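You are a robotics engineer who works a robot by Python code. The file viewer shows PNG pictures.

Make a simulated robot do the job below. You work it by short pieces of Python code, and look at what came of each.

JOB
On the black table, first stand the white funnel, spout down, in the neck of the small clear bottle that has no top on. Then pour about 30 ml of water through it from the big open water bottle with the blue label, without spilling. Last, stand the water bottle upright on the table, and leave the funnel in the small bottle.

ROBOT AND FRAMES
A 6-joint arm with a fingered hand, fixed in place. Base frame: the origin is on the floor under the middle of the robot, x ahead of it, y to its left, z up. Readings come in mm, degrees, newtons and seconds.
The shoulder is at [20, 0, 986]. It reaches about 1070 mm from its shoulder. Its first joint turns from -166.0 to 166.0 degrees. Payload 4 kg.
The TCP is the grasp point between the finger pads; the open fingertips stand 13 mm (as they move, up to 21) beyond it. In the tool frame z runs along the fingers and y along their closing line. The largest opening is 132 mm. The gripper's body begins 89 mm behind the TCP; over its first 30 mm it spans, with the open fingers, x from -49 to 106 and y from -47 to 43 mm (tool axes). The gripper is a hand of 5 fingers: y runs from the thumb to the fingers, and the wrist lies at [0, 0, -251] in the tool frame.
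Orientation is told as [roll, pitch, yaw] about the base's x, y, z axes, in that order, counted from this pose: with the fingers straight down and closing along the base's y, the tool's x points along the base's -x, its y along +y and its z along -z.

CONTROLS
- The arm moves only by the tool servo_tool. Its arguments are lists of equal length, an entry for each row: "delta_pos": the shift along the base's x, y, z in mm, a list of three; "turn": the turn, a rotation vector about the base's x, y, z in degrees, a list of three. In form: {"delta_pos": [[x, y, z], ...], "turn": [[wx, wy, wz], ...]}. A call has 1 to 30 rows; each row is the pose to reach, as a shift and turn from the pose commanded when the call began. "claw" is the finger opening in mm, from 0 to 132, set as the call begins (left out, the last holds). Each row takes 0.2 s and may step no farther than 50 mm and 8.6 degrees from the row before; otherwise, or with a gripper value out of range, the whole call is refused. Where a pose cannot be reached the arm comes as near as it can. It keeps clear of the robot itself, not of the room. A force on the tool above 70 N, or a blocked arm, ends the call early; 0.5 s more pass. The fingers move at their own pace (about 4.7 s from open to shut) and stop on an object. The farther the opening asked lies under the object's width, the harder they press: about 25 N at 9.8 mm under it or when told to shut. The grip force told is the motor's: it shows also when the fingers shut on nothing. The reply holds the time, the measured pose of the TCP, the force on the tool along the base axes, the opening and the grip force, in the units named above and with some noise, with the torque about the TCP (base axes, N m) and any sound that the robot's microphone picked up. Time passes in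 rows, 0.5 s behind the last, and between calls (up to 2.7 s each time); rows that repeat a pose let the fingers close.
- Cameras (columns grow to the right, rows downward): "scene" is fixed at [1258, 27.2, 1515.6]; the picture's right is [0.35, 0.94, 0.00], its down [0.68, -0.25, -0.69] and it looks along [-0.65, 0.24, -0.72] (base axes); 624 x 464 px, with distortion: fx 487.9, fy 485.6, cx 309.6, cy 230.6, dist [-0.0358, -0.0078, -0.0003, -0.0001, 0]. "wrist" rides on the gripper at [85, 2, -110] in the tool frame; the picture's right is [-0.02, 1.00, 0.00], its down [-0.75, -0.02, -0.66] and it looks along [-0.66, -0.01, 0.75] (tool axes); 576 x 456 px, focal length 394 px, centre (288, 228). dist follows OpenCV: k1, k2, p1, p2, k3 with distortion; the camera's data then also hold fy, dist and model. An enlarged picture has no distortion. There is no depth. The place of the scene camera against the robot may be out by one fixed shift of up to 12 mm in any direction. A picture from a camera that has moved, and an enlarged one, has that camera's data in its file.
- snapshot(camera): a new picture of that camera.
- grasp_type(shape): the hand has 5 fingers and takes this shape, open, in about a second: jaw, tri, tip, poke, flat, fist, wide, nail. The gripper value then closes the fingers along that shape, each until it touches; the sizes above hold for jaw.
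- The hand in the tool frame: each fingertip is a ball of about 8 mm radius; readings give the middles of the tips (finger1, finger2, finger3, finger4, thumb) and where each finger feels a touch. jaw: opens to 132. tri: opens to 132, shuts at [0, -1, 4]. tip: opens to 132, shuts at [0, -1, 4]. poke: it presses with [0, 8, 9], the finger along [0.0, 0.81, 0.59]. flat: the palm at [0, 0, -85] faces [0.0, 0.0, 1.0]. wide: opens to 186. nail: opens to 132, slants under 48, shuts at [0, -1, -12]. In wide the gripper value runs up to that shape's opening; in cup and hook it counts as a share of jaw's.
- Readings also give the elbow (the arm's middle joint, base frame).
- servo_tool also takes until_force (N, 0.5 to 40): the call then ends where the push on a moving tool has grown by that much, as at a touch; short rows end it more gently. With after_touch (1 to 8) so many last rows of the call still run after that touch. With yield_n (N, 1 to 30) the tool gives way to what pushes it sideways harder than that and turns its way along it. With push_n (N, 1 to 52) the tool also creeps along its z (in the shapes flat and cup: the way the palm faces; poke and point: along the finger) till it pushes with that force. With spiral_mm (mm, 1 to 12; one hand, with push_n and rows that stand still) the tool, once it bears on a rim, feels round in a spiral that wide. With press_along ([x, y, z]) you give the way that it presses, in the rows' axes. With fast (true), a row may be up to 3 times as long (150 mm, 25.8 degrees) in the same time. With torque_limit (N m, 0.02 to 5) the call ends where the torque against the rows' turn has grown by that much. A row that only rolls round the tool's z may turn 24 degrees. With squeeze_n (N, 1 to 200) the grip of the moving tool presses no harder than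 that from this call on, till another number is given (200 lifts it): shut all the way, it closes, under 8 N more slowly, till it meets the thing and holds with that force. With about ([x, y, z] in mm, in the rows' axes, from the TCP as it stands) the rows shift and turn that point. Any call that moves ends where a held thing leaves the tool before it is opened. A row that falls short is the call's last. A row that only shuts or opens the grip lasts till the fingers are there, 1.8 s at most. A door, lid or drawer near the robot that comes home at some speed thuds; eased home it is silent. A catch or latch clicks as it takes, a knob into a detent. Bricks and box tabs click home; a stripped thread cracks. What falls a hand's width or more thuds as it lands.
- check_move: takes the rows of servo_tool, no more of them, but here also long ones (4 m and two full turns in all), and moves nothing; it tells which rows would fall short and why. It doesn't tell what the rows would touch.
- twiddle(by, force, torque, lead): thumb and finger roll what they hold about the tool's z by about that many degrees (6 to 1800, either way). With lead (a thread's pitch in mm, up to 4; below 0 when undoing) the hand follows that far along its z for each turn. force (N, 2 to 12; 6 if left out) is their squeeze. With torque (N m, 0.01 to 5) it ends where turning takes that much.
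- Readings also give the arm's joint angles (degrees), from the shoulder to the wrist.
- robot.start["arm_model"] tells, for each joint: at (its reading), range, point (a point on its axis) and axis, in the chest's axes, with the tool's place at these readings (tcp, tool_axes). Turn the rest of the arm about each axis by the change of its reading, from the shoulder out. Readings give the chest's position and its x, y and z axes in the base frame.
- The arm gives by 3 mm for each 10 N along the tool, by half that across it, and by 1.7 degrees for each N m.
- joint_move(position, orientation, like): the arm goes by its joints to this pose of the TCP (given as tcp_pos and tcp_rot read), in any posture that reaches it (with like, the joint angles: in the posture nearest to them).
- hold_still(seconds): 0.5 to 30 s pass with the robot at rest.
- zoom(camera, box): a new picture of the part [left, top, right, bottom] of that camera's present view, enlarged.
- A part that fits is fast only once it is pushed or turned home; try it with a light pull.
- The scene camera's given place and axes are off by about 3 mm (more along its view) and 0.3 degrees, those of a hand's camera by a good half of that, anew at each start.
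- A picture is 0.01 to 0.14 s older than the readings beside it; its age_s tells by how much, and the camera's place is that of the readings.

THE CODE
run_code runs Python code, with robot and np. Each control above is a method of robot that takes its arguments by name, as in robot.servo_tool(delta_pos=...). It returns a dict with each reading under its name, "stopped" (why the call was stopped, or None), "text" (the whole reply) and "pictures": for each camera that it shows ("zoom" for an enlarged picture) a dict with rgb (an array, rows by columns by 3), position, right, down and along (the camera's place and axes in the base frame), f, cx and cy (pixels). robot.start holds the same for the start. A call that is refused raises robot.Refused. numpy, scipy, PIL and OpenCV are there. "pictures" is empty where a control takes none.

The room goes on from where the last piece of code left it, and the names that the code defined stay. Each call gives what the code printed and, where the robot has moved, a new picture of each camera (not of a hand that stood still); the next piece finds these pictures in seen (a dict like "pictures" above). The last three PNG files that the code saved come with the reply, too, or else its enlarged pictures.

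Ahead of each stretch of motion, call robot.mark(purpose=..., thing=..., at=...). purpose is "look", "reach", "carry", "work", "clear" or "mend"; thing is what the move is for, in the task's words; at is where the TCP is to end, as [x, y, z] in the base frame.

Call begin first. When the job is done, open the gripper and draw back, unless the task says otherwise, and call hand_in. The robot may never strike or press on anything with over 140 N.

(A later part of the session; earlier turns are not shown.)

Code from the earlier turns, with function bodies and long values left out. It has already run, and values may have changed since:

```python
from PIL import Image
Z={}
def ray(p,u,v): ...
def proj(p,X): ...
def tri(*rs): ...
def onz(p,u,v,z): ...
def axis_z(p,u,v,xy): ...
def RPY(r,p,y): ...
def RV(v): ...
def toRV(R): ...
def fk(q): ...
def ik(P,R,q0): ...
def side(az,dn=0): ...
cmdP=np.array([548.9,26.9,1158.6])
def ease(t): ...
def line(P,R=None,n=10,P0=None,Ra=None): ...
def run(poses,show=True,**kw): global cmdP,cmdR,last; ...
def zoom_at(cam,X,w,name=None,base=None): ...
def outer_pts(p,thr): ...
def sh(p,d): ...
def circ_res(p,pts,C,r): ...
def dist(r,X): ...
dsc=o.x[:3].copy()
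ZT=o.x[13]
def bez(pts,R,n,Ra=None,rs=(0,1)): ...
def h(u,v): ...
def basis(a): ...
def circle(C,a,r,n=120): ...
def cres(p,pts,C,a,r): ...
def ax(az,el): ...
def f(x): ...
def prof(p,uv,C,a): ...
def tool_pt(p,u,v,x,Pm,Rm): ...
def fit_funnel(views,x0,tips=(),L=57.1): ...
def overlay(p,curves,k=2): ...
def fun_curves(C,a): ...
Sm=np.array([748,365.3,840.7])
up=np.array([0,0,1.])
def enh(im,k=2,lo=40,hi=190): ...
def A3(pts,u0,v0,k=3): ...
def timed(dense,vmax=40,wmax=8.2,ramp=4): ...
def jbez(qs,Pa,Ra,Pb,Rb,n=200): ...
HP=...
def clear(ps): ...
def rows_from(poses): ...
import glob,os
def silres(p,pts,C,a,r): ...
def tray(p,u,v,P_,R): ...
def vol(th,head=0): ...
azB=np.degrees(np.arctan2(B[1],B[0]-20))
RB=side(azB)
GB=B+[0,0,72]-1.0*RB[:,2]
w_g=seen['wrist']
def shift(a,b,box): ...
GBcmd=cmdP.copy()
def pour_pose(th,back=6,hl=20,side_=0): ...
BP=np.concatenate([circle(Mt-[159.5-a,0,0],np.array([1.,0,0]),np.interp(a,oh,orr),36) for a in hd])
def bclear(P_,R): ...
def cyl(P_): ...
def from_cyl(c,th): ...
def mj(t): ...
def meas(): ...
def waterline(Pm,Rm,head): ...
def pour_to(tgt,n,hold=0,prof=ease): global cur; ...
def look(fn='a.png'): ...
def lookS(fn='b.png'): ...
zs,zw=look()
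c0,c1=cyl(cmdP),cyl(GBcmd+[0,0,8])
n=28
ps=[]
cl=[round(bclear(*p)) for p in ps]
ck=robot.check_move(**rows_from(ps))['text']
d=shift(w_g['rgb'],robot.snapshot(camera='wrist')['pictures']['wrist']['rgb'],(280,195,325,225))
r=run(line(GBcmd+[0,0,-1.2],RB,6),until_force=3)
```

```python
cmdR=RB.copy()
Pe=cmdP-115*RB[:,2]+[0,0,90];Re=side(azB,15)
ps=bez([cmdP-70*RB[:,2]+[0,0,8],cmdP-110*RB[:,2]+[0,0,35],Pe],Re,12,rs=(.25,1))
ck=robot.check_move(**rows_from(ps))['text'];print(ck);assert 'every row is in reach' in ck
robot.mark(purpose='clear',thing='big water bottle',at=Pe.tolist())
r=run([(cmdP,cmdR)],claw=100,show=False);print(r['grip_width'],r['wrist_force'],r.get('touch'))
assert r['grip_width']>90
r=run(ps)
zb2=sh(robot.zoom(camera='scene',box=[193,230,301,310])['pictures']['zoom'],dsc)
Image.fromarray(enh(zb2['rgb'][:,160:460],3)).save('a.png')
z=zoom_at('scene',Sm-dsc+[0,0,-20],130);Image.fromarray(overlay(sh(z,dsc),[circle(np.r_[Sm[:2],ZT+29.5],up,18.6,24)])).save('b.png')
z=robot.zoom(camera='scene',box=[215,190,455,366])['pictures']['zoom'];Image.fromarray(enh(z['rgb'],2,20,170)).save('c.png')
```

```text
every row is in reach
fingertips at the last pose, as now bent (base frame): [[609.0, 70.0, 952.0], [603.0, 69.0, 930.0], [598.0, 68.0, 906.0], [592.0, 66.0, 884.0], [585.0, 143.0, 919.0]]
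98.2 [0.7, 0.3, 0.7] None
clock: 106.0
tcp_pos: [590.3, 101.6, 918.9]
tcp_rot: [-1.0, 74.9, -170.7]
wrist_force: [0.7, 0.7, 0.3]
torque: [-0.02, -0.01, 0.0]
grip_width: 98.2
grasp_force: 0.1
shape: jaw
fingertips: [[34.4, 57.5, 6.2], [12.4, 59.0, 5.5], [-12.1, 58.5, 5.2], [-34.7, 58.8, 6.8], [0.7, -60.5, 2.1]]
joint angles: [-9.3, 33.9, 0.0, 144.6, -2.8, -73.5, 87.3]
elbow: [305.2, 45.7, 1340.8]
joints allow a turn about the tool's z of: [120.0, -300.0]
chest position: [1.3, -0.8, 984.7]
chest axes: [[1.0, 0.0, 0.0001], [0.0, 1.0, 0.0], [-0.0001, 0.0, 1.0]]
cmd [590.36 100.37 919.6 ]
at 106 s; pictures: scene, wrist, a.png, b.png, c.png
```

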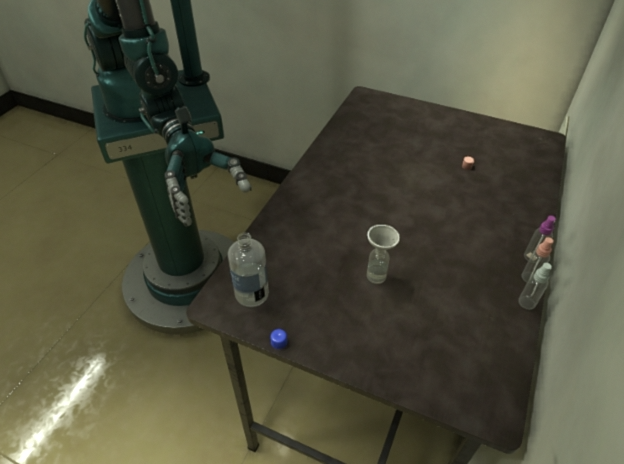

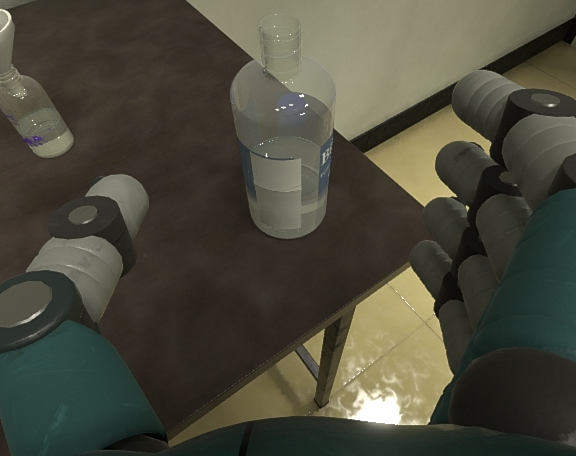

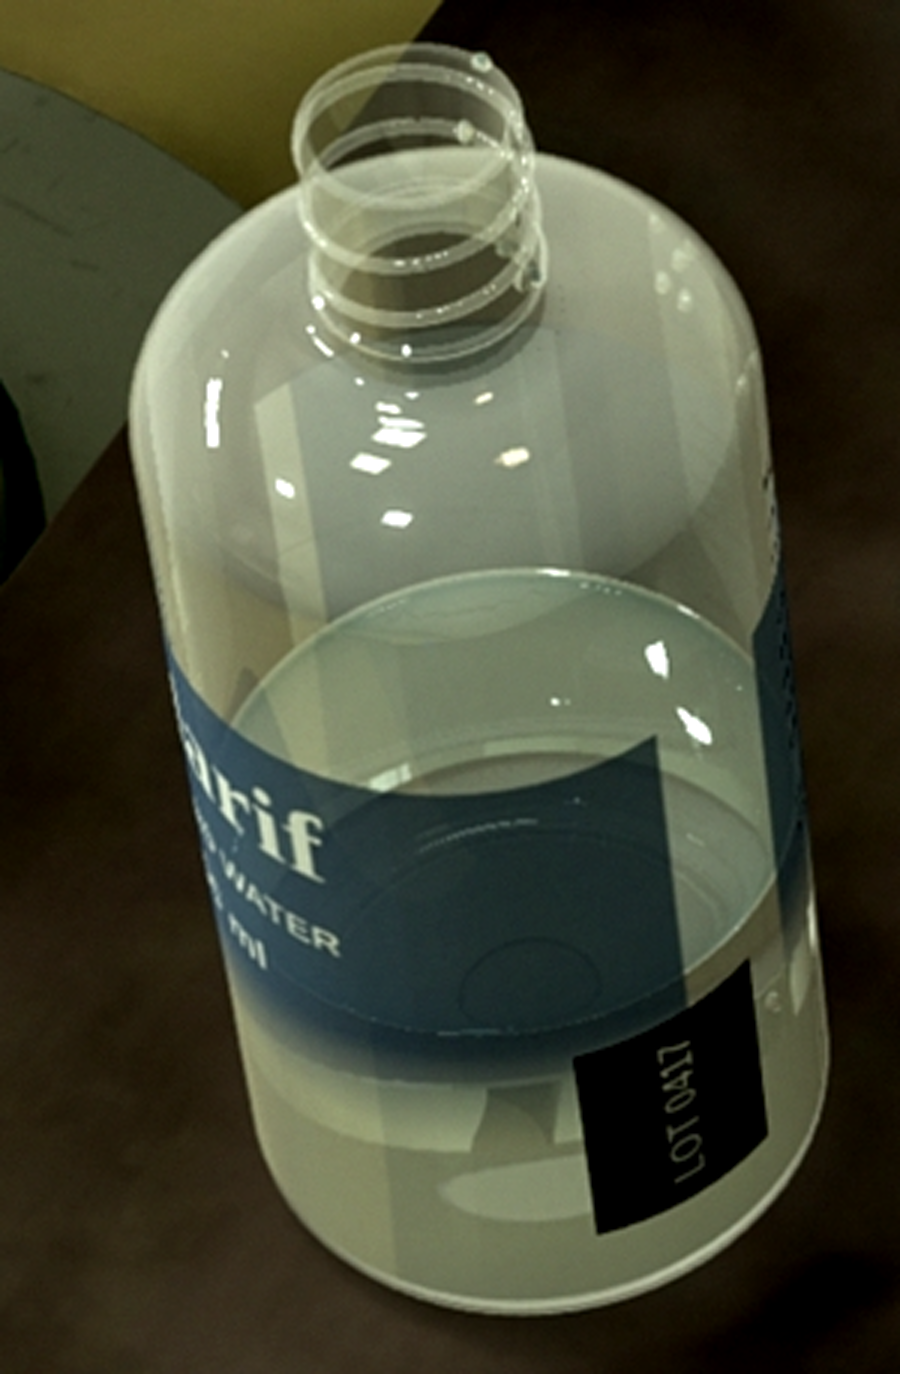

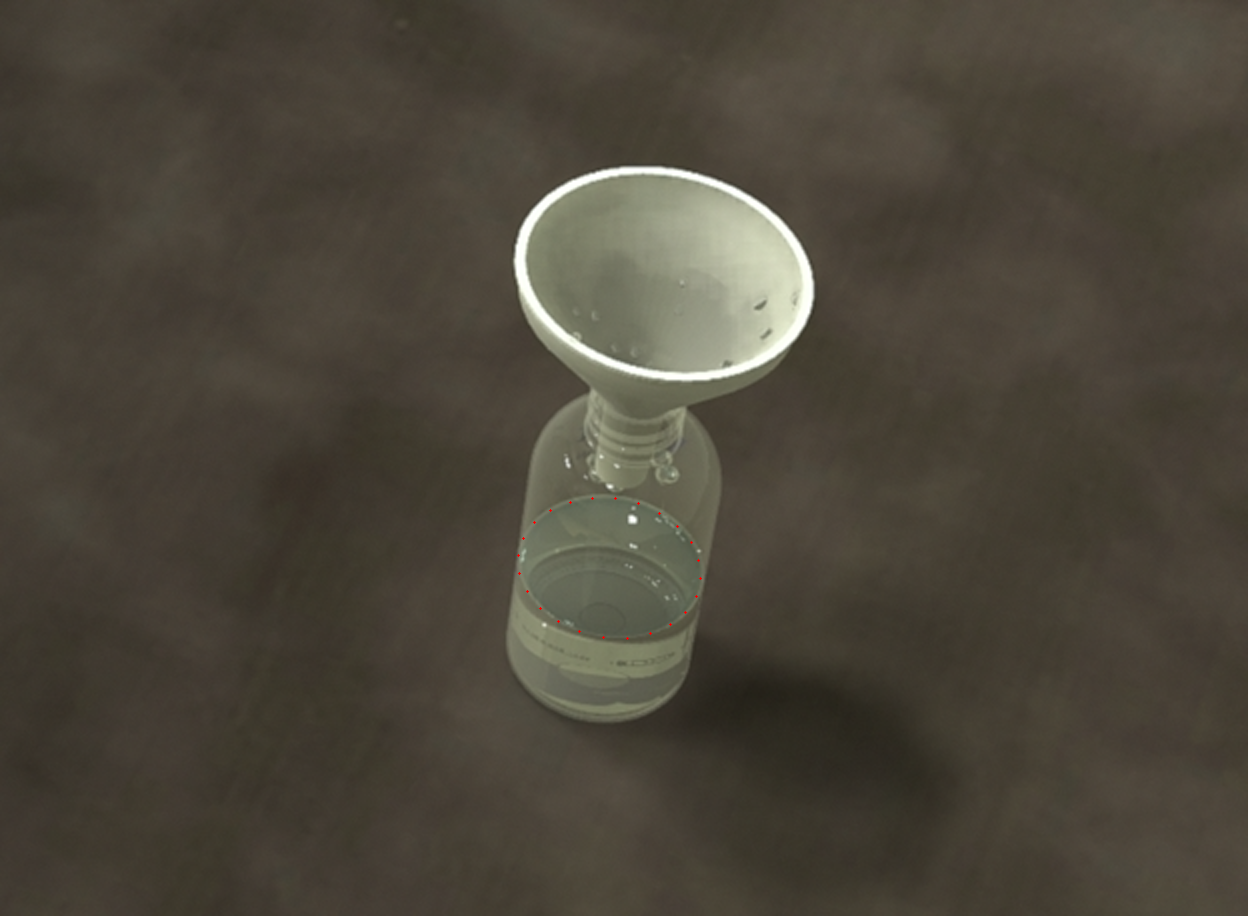

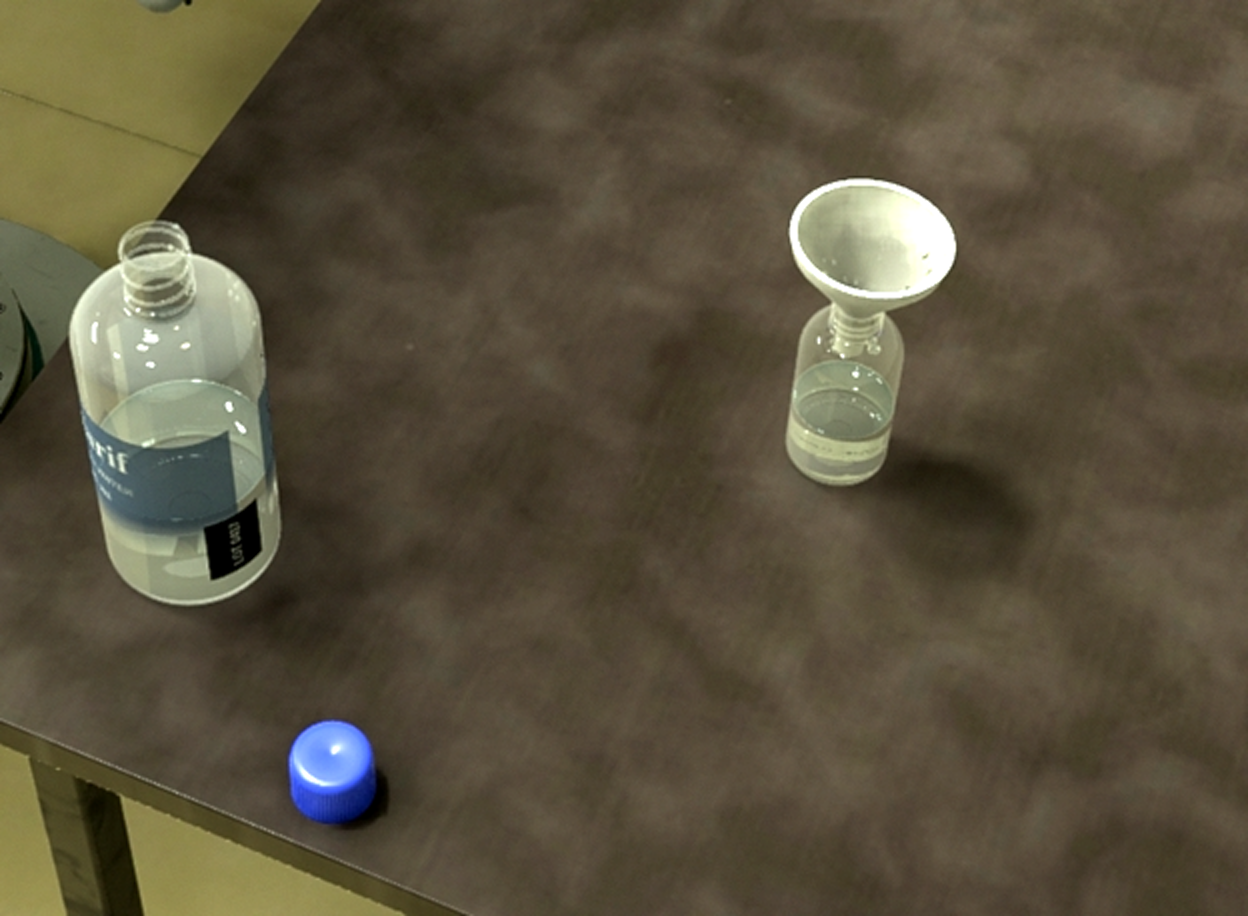

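Request:
hand_in()

```text
Handed in.
```

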